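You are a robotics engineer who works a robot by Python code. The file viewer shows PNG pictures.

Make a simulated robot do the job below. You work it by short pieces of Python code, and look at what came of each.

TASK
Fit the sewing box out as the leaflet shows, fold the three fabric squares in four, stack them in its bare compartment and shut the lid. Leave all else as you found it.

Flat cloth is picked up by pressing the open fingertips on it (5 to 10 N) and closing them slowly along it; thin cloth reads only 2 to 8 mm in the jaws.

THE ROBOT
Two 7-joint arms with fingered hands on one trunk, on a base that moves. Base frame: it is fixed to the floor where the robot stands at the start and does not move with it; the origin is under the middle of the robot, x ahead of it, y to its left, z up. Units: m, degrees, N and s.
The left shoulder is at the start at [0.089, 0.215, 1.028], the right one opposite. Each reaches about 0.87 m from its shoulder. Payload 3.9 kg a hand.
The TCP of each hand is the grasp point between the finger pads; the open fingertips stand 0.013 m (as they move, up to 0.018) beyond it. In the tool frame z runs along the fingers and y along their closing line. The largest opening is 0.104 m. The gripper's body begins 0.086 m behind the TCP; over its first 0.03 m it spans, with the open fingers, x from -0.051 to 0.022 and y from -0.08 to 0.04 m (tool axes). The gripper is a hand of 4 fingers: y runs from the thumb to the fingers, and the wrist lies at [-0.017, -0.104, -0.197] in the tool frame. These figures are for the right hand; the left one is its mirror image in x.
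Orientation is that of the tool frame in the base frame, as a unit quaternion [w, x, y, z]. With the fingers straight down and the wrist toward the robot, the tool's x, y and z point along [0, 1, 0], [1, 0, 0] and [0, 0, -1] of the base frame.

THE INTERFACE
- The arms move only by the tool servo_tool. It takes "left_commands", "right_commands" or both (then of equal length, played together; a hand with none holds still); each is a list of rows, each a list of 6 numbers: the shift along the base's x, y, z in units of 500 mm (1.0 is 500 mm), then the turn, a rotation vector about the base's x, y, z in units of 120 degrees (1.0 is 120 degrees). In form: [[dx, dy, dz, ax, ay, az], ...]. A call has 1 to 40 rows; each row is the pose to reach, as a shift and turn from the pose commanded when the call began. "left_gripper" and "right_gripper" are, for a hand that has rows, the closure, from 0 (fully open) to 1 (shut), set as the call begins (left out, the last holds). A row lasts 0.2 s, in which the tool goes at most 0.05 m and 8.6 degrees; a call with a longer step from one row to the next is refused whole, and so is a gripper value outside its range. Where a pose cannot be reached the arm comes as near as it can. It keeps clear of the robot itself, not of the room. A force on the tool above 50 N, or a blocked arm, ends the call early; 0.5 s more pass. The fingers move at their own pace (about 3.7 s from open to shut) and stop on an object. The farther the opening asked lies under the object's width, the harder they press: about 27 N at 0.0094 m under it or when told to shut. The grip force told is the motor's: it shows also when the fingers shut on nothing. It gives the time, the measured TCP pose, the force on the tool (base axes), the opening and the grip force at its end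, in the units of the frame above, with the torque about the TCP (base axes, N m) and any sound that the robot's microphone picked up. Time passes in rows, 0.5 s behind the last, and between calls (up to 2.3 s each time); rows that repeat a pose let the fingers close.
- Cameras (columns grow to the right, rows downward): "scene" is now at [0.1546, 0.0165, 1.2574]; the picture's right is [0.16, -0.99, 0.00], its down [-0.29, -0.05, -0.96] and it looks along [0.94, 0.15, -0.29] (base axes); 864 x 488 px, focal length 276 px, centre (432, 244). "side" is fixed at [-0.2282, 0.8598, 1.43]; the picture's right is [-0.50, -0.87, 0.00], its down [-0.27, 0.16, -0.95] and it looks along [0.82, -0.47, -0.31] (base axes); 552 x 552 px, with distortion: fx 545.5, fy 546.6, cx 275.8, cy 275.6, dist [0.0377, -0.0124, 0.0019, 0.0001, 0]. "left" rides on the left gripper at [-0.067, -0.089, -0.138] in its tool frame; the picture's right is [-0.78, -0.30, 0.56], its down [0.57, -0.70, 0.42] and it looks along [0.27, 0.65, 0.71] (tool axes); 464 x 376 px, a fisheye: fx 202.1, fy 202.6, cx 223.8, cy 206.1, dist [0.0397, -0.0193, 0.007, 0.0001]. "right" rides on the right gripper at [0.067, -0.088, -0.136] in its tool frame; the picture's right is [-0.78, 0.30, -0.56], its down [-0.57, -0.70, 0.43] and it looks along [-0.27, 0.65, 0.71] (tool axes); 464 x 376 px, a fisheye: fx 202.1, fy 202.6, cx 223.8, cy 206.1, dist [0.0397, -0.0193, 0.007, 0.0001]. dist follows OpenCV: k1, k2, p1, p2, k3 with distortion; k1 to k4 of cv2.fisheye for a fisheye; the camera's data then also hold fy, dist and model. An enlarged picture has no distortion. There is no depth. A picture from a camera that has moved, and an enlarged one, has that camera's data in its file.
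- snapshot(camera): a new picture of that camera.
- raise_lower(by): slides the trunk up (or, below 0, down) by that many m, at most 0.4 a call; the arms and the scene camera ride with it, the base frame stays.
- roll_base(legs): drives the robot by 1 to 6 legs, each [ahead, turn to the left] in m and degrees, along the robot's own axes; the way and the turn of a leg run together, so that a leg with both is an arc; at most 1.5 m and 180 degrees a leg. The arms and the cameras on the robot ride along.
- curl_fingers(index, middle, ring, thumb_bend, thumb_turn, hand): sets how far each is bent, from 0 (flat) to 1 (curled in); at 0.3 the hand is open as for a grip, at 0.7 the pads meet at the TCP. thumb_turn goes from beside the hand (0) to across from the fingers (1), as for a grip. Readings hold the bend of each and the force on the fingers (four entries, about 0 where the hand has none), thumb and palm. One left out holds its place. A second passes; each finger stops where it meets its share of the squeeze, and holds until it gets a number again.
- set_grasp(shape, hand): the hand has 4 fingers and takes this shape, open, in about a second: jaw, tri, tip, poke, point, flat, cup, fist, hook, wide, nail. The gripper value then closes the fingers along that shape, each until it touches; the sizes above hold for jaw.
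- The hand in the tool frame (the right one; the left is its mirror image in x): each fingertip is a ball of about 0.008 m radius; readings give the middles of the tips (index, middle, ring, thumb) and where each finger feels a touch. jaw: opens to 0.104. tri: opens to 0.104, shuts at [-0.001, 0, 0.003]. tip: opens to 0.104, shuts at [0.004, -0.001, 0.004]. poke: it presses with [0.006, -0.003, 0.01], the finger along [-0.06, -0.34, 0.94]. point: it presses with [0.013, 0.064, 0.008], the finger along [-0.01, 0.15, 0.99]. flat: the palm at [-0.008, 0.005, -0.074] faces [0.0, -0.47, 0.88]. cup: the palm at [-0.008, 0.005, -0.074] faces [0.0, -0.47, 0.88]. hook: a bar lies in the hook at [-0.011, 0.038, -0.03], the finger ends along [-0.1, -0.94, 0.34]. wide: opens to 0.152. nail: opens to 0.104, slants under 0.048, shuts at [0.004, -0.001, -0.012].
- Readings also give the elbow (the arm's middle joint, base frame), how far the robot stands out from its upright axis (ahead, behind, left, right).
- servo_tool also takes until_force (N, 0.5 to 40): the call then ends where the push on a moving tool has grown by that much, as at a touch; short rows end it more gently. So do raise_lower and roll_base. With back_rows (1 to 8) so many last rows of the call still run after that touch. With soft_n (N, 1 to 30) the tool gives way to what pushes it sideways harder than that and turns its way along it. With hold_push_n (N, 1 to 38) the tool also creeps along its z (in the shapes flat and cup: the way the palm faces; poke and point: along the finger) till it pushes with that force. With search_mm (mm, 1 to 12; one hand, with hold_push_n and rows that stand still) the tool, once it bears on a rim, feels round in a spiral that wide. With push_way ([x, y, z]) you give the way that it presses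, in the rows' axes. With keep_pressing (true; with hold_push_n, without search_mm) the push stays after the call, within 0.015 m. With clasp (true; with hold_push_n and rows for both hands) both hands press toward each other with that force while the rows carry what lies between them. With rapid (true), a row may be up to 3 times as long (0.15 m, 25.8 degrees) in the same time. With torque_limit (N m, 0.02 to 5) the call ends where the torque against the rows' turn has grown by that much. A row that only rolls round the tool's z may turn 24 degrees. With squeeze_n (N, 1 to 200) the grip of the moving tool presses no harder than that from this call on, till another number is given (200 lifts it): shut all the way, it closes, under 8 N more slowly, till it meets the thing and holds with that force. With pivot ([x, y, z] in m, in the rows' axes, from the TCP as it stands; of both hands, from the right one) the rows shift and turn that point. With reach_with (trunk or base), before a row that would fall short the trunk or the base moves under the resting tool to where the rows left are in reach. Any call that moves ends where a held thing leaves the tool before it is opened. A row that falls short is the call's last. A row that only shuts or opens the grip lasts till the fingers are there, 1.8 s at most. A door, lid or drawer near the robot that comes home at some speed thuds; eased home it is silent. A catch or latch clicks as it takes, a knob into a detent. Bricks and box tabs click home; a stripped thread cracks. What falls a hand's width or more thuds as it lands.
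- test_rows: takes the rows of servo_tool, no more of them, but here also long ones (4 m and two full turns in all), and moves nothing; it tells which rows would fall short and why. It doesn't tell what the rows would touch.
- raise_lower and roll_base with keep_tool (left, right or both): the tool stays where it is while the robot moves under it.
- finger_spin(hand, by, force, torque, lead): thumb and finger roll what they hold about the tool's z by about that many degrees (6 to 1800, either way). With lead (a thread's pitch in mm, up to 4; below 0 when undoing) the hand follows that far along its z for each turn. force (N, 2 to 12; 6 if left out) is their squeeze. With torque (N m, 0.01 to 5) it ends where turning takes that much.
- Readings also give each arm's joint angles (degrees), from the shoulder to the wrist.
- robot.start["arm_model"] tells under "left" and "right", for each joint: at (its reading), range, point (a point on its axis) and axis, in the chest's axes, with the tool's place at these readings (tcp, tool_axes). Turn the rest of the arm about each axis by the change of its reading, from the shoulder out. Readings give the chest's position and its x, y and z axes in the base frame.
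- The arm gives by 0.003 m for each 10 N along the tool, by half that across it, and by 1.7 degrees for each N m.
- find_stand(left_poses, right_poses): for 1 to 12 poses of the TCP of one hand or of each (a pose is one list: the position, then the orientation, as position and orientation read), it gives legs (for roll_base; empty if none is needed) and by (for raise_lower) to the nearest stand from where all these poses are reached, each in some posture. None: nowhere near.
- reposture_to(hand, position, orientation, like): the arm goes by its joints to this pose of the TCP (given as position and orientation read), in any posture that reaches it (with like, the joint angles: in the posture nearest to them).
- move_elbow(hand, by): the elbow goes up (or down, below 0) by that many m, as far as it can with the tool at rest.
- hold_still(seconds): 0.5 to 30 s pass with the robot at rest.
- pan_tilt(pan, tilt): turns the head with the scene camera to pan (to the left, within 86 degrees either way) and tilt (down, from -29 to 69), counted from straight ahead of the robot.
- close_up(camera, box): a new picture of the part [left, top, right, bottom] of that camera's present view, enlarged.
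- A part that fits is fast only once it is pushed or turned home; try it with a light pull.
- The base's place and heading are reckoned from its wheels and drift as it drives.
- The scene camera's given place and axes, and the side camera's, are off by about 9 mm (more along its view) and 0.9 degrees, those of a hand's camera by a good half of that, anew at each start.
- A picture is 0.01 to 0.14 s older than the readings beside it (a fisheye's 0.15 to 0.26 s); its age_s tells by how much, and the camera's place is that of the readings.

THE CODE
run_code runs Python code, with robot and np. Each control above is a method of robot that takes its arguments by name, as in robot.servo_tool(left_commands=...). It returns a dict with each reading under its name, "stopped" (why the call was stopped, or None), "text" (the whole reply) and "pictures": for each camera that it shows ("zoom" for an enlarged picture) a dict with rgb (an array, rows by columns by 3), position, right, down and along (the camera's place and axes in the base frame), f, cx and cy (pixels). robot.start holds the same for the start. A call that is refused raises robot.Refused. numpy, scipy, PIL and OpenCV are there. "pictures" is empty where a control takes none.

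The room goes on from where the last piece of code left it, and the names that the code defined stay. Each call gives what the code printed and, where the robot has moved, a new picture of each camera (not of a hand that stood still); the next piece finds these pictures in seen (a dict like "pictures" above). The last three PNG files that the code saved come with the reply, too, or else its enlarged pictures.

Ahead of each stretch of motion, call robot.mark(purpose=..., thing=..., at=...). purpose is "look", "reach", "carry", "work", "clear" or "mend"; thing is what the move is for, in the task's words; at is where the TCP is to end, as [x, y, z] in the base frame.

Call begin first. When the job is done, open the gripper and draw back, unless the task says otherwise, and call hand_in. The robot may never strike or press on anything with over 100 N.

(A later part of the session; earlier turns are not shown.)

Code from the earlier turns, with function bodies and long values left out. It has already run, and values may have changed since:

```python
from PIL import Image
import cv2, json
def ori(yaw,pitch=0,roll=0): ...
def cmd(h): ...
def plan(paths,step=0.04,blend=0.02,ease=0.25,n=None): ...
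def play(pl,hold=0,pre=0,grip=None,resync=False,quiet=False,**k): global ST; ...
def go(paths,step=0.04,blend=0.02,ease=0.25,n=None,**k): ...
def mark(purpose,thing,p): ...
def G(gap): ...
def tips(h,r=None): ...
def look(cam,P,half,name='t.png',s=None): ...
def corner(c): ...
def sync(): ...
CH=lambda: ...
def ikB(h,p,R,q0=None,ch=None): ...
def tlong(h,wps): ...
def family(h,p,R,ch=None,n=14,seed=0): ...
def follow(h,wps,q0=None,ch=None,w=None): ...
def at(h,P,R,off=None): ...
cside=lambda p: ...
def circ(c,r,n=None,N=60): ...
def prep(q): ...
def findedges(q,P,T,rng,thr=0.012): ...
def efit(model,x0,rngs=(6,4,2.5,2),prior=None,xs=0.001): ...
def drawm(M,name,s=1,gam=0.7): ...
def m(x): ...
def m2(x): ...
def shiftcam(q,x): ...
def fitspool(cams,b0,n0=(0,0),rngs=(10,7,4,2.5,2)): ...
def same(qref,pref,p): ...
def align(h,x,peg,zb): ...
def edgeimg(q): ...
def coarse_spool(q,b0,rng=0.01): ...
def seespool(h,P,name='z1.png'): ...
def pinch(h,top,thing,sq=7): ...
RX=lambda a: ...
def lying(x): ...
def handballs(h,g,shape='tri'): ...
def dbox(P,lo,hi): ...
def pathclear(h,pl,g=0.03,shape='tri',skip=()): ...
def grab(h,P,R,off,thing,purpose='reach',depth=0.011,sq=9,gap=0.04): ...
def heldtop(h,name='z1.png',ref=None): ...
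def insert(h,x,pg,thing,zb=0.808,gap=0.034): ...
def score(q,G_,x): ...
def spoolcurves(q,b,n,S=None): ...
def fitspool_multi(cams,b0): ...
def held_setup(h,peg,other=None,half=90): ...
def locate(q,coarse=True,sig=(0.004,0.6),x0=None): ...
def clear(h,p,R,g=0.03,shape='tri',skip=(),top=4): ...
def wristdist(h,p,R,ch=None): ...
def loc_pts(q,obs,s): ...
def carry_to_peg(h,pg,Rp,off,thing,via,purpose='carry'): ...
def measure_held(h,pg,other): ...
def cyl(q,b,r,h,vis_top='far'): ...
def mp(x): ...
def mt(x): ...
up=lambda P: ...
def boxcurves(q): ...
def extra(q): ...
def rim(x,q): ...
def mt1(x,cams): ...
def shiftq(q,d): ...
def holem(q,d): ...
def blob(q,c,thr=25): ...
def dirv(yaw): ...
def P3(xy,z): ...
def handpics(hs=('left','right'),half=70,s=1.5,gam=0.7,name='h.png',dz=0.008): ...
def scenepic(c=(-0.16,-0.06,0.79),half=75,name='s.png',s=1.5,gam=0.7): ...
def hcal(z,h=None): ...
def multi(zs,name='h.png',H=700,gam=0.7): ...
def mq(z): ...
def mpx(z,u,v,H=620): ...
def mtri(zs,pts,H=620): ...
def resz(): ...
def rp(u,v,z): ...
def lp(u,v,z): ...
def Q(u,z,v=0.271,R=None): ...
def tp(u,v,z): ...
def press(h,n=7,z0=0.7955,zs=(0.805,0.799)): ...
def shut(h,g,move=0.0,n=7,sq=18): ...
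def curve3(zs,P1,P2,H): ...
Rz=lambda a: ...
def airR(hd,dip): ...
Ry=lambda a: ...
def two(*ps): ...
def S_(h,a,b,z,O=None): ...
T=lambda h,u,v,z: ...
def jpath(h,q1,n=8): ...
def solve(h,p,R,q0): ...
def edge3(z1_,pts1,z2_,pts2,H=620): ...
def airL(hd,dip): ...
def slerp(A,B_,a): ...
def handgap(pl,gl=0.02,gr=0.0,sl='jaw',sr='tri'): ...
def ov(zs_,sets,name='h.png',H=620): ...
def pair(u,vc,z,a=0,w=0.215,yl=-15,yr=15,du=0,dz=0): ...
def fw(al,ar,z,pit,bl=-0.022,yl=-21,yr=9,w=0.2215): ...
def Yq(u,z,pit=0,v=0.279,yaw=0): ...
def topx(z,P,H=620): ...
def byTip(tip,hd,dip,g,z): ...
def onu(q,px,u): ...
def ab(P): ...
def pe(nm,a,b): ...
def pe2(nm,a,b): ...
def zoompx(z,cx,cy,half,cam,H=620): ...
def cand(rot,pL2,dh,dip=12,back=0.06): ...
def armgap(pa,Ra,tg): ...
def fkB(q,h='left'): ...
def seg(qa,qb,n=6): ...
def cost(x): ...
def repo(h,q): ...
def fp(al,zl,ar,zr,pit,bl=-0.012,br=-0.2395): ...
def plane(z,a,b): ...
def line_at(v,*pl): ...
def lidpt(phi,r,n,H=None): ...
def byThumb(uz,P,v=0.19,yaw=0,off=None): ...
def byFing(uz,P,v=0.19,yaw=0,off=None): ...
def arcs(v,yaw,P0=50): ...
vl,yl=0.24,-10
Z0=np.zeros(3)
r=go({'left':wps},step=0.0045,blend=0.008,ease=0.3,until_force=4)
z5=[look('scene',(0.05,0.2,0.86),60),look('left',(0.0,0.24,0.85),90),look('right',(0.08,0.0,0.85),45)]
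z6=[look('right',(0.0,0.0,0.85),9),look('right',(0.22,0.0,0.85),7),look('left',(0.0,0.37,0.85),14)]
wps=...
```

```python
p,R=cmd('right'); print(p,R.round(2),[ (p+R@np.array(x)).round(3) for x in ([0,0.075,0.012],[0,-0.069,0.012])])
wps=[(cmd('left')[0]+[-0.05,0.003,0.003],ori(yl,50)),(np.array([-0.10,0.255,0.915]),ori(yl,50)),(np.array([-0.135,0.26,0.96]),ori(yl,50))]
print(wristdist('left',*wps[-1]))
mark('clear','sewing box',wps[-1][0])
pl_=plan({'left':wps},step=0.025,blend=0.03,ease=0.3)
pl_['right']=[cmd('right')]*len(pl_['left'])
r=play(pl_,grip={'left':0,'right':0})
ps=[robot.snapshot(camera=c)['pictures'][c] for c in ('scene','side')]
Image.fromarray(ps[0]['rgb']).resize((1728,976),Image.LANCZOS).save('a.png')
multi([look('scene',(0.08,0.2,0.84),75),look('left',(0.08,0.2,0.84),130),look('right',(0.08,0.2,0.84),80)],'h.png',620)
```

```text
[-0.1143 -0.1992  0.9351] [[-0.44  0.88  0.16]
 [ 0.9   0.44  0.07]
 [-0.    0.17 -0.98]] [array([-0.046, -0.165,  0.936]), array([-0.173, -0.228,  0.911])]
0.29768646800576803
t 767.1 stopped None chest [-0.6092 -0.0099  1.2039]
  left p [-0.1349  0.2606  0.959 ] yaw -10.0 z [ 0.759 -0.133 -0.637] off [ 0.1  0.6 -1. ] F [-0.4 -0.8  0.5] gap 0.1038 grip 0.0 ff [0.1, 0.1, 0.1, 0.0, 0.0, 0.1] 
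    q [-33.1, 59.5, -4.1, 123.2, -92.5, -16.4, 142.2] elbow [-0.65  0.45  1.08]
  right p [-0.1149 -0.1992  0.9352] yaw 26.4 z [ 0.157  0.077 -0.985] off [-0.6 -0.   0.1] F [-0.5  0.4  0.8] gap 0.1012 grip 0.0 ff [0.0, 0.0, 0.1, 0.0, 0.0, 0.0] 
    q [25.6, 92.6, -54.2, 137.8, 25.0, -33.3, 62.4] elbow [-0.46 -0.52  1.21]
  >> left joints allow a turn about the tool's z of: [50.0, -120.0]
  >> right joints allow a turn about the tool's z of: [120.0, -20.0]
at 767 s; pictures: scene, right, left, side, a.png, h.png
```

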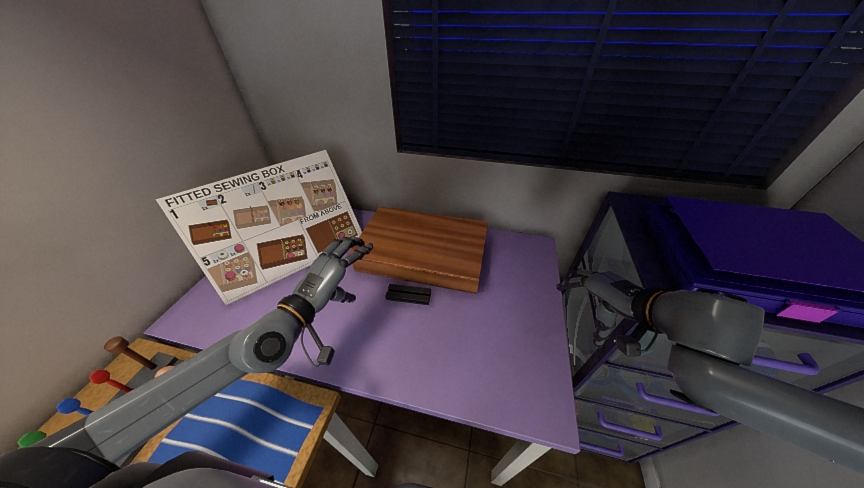

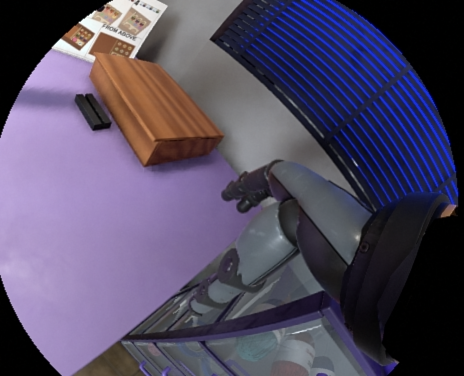

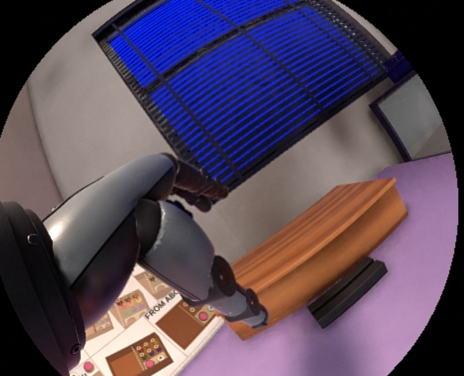

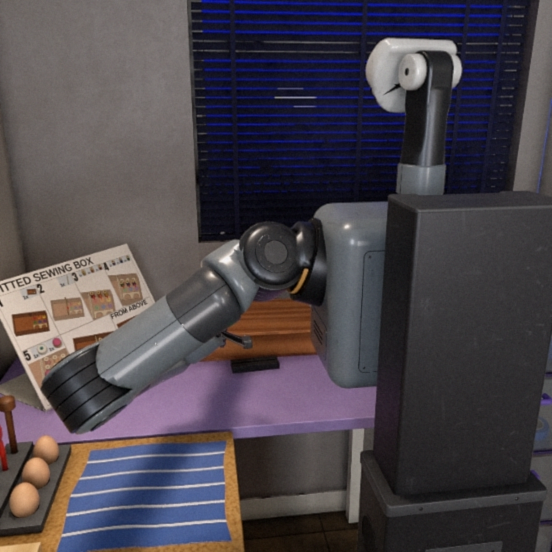

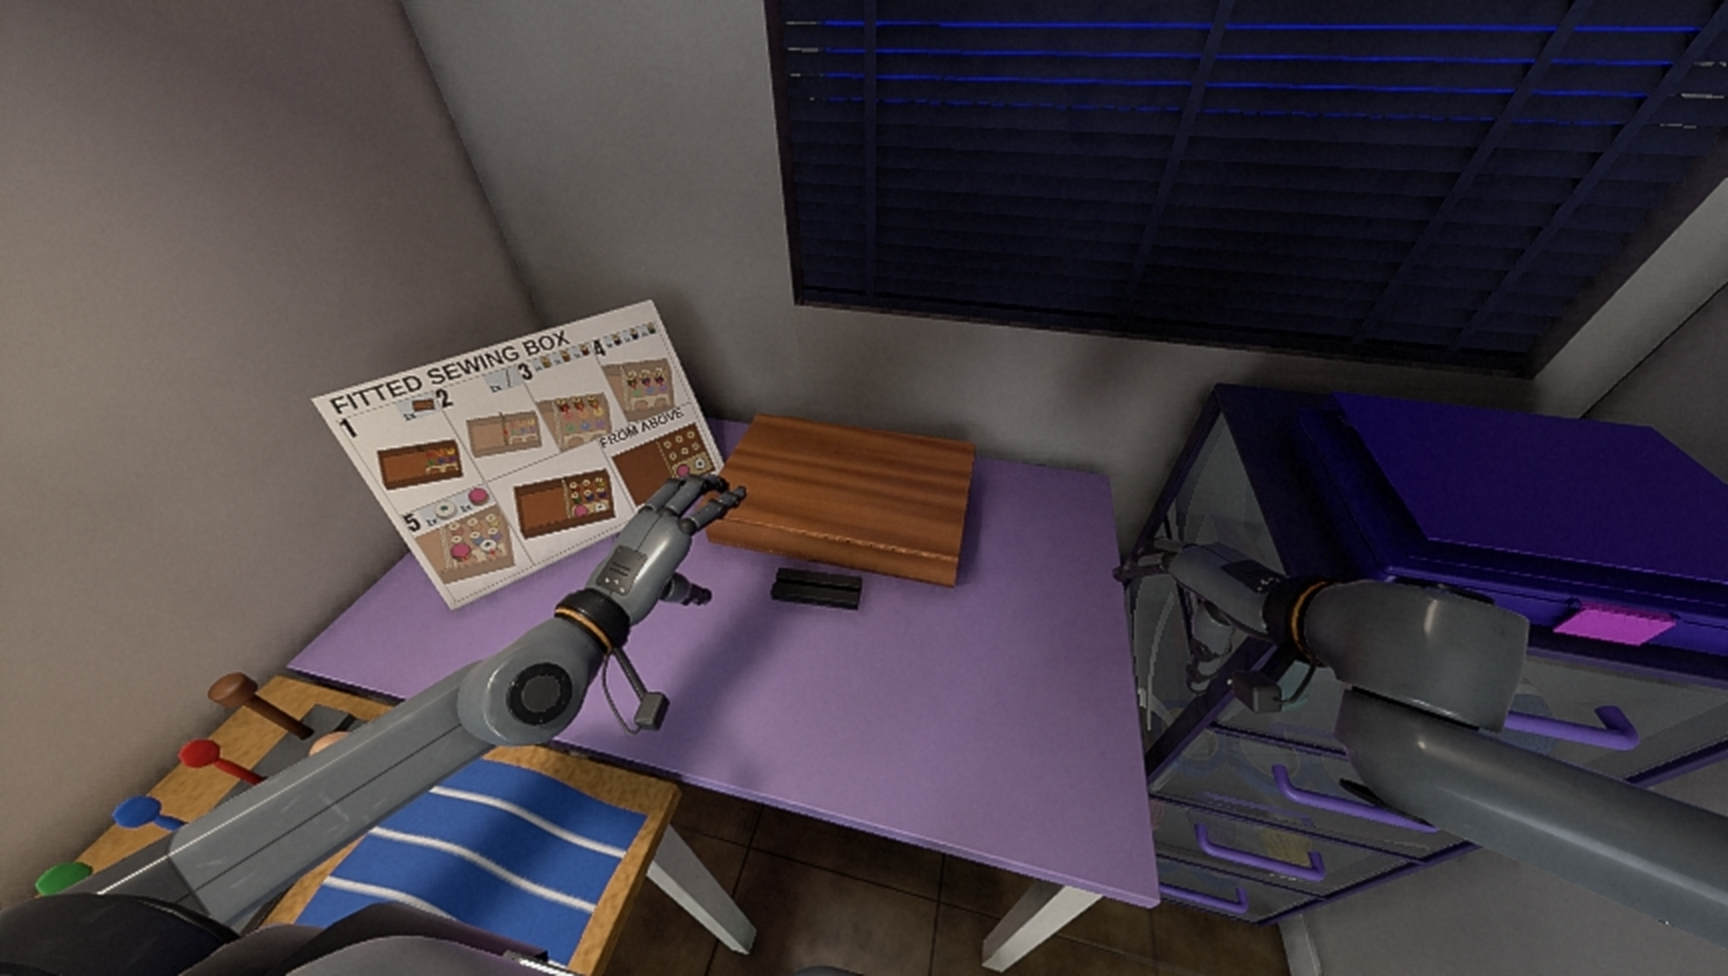

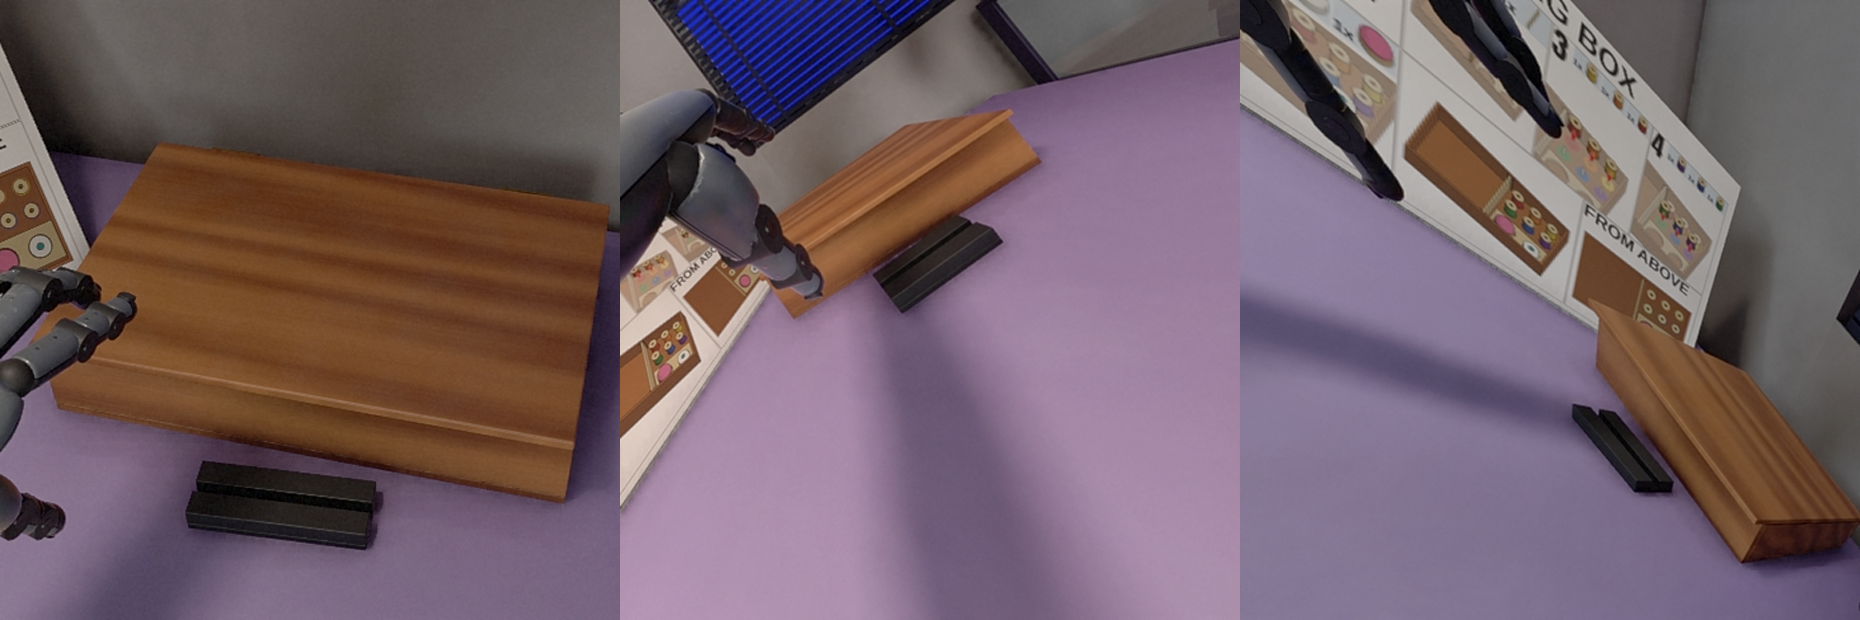

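```python
a=robot.start['pictures']['side']['rgb']; b=robot.snapshot(camera='side')['pictures']['side']['rgb']
Image.fromarray(np.hstack([cv2.resize(a,(900,900),interpolation=cv2.INTER_CUBIC),cv2.resize(b,(900,900),interpolation=cv2.INTER_CUBIC)])).save('a.png')
Image.fromarray(robot.start['pictures']['scene']['rgb']).resize((1728,976),Image.LANCZOS).save('b.png')
```

```text
at 767 s; pictures: a.png, b.png
```

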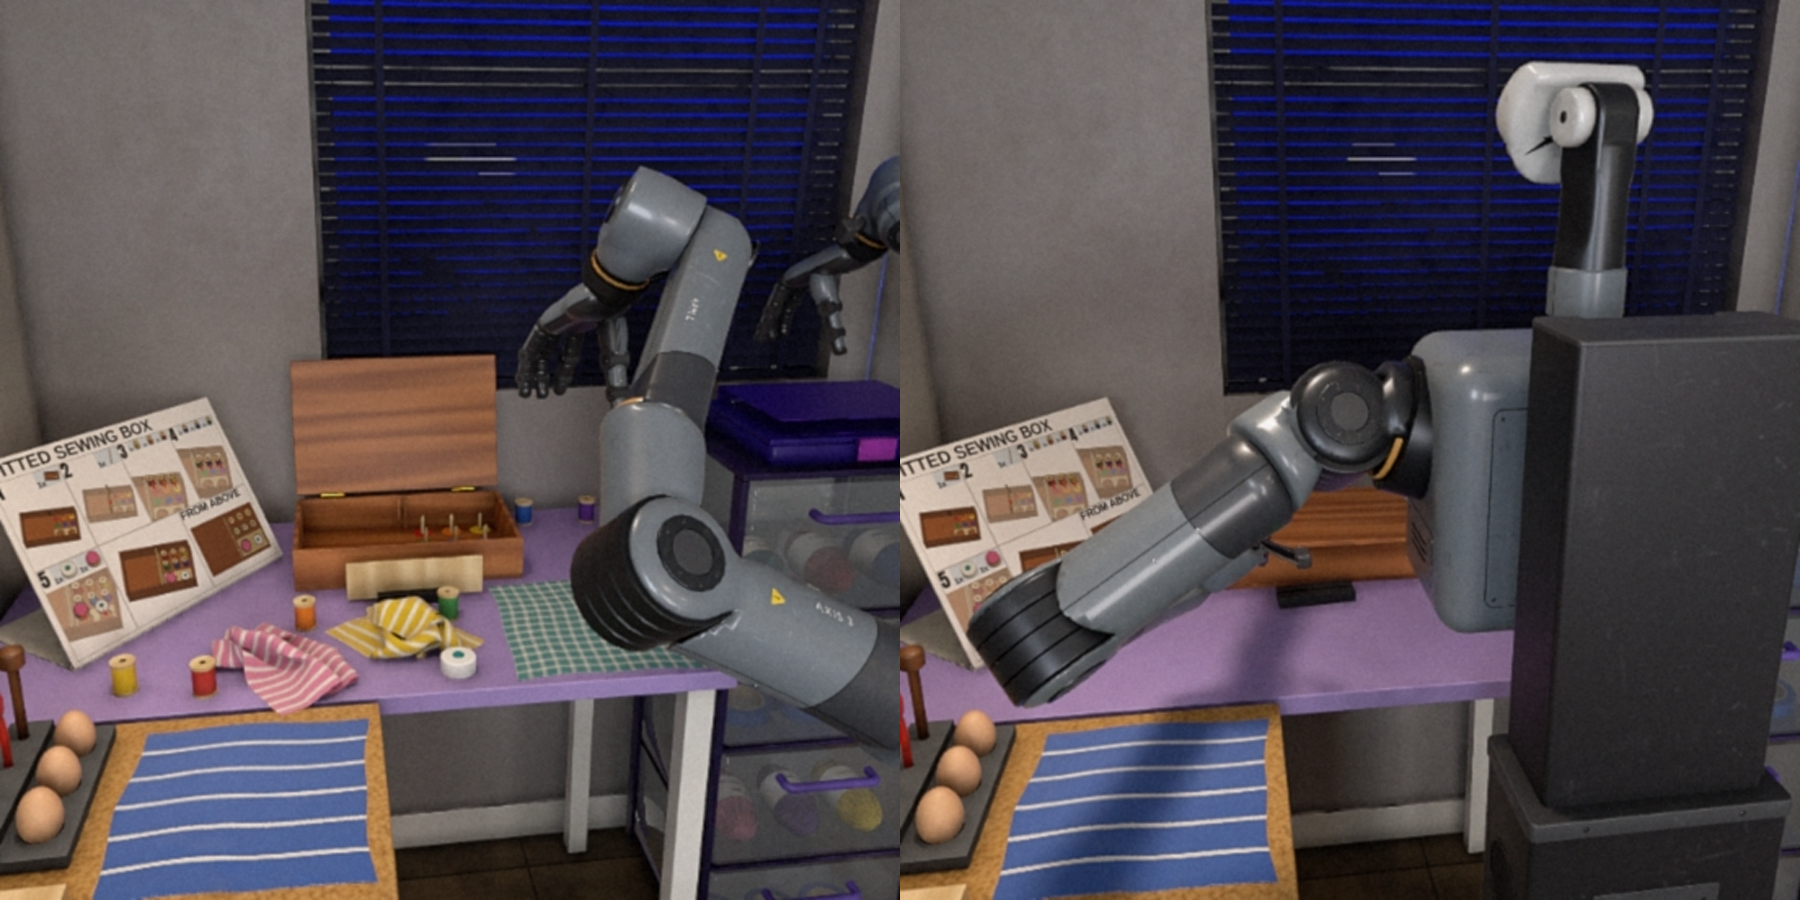

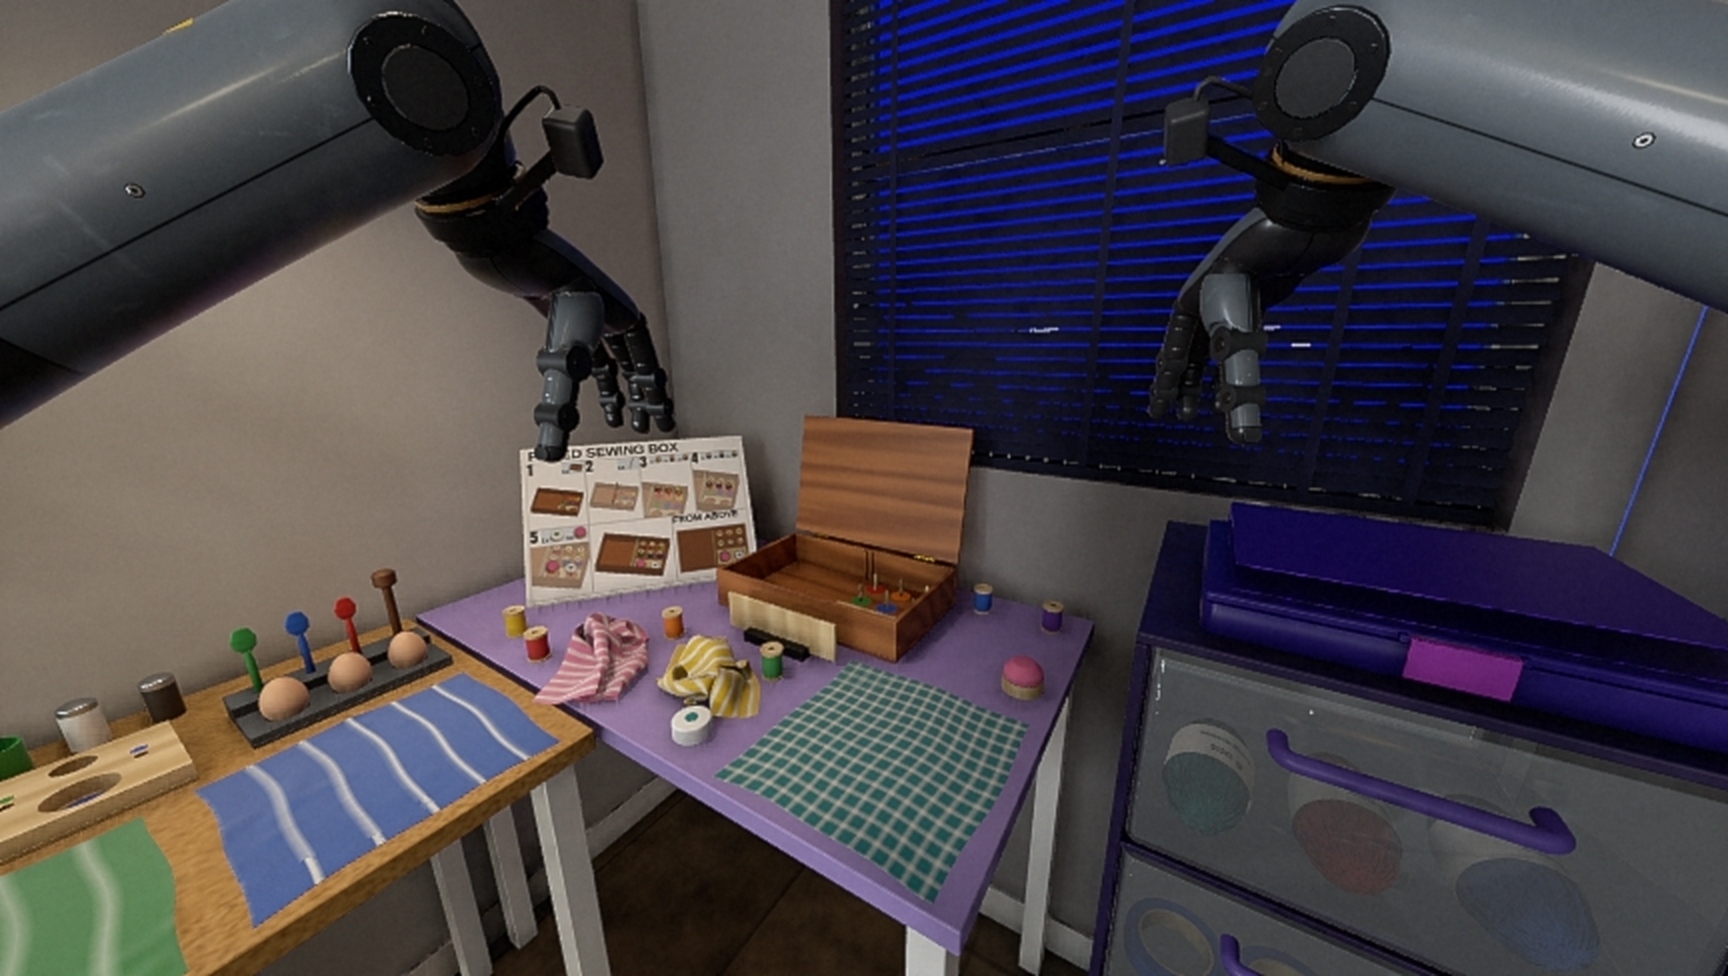

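Request:
hand_in()

```text
Handed in.
```

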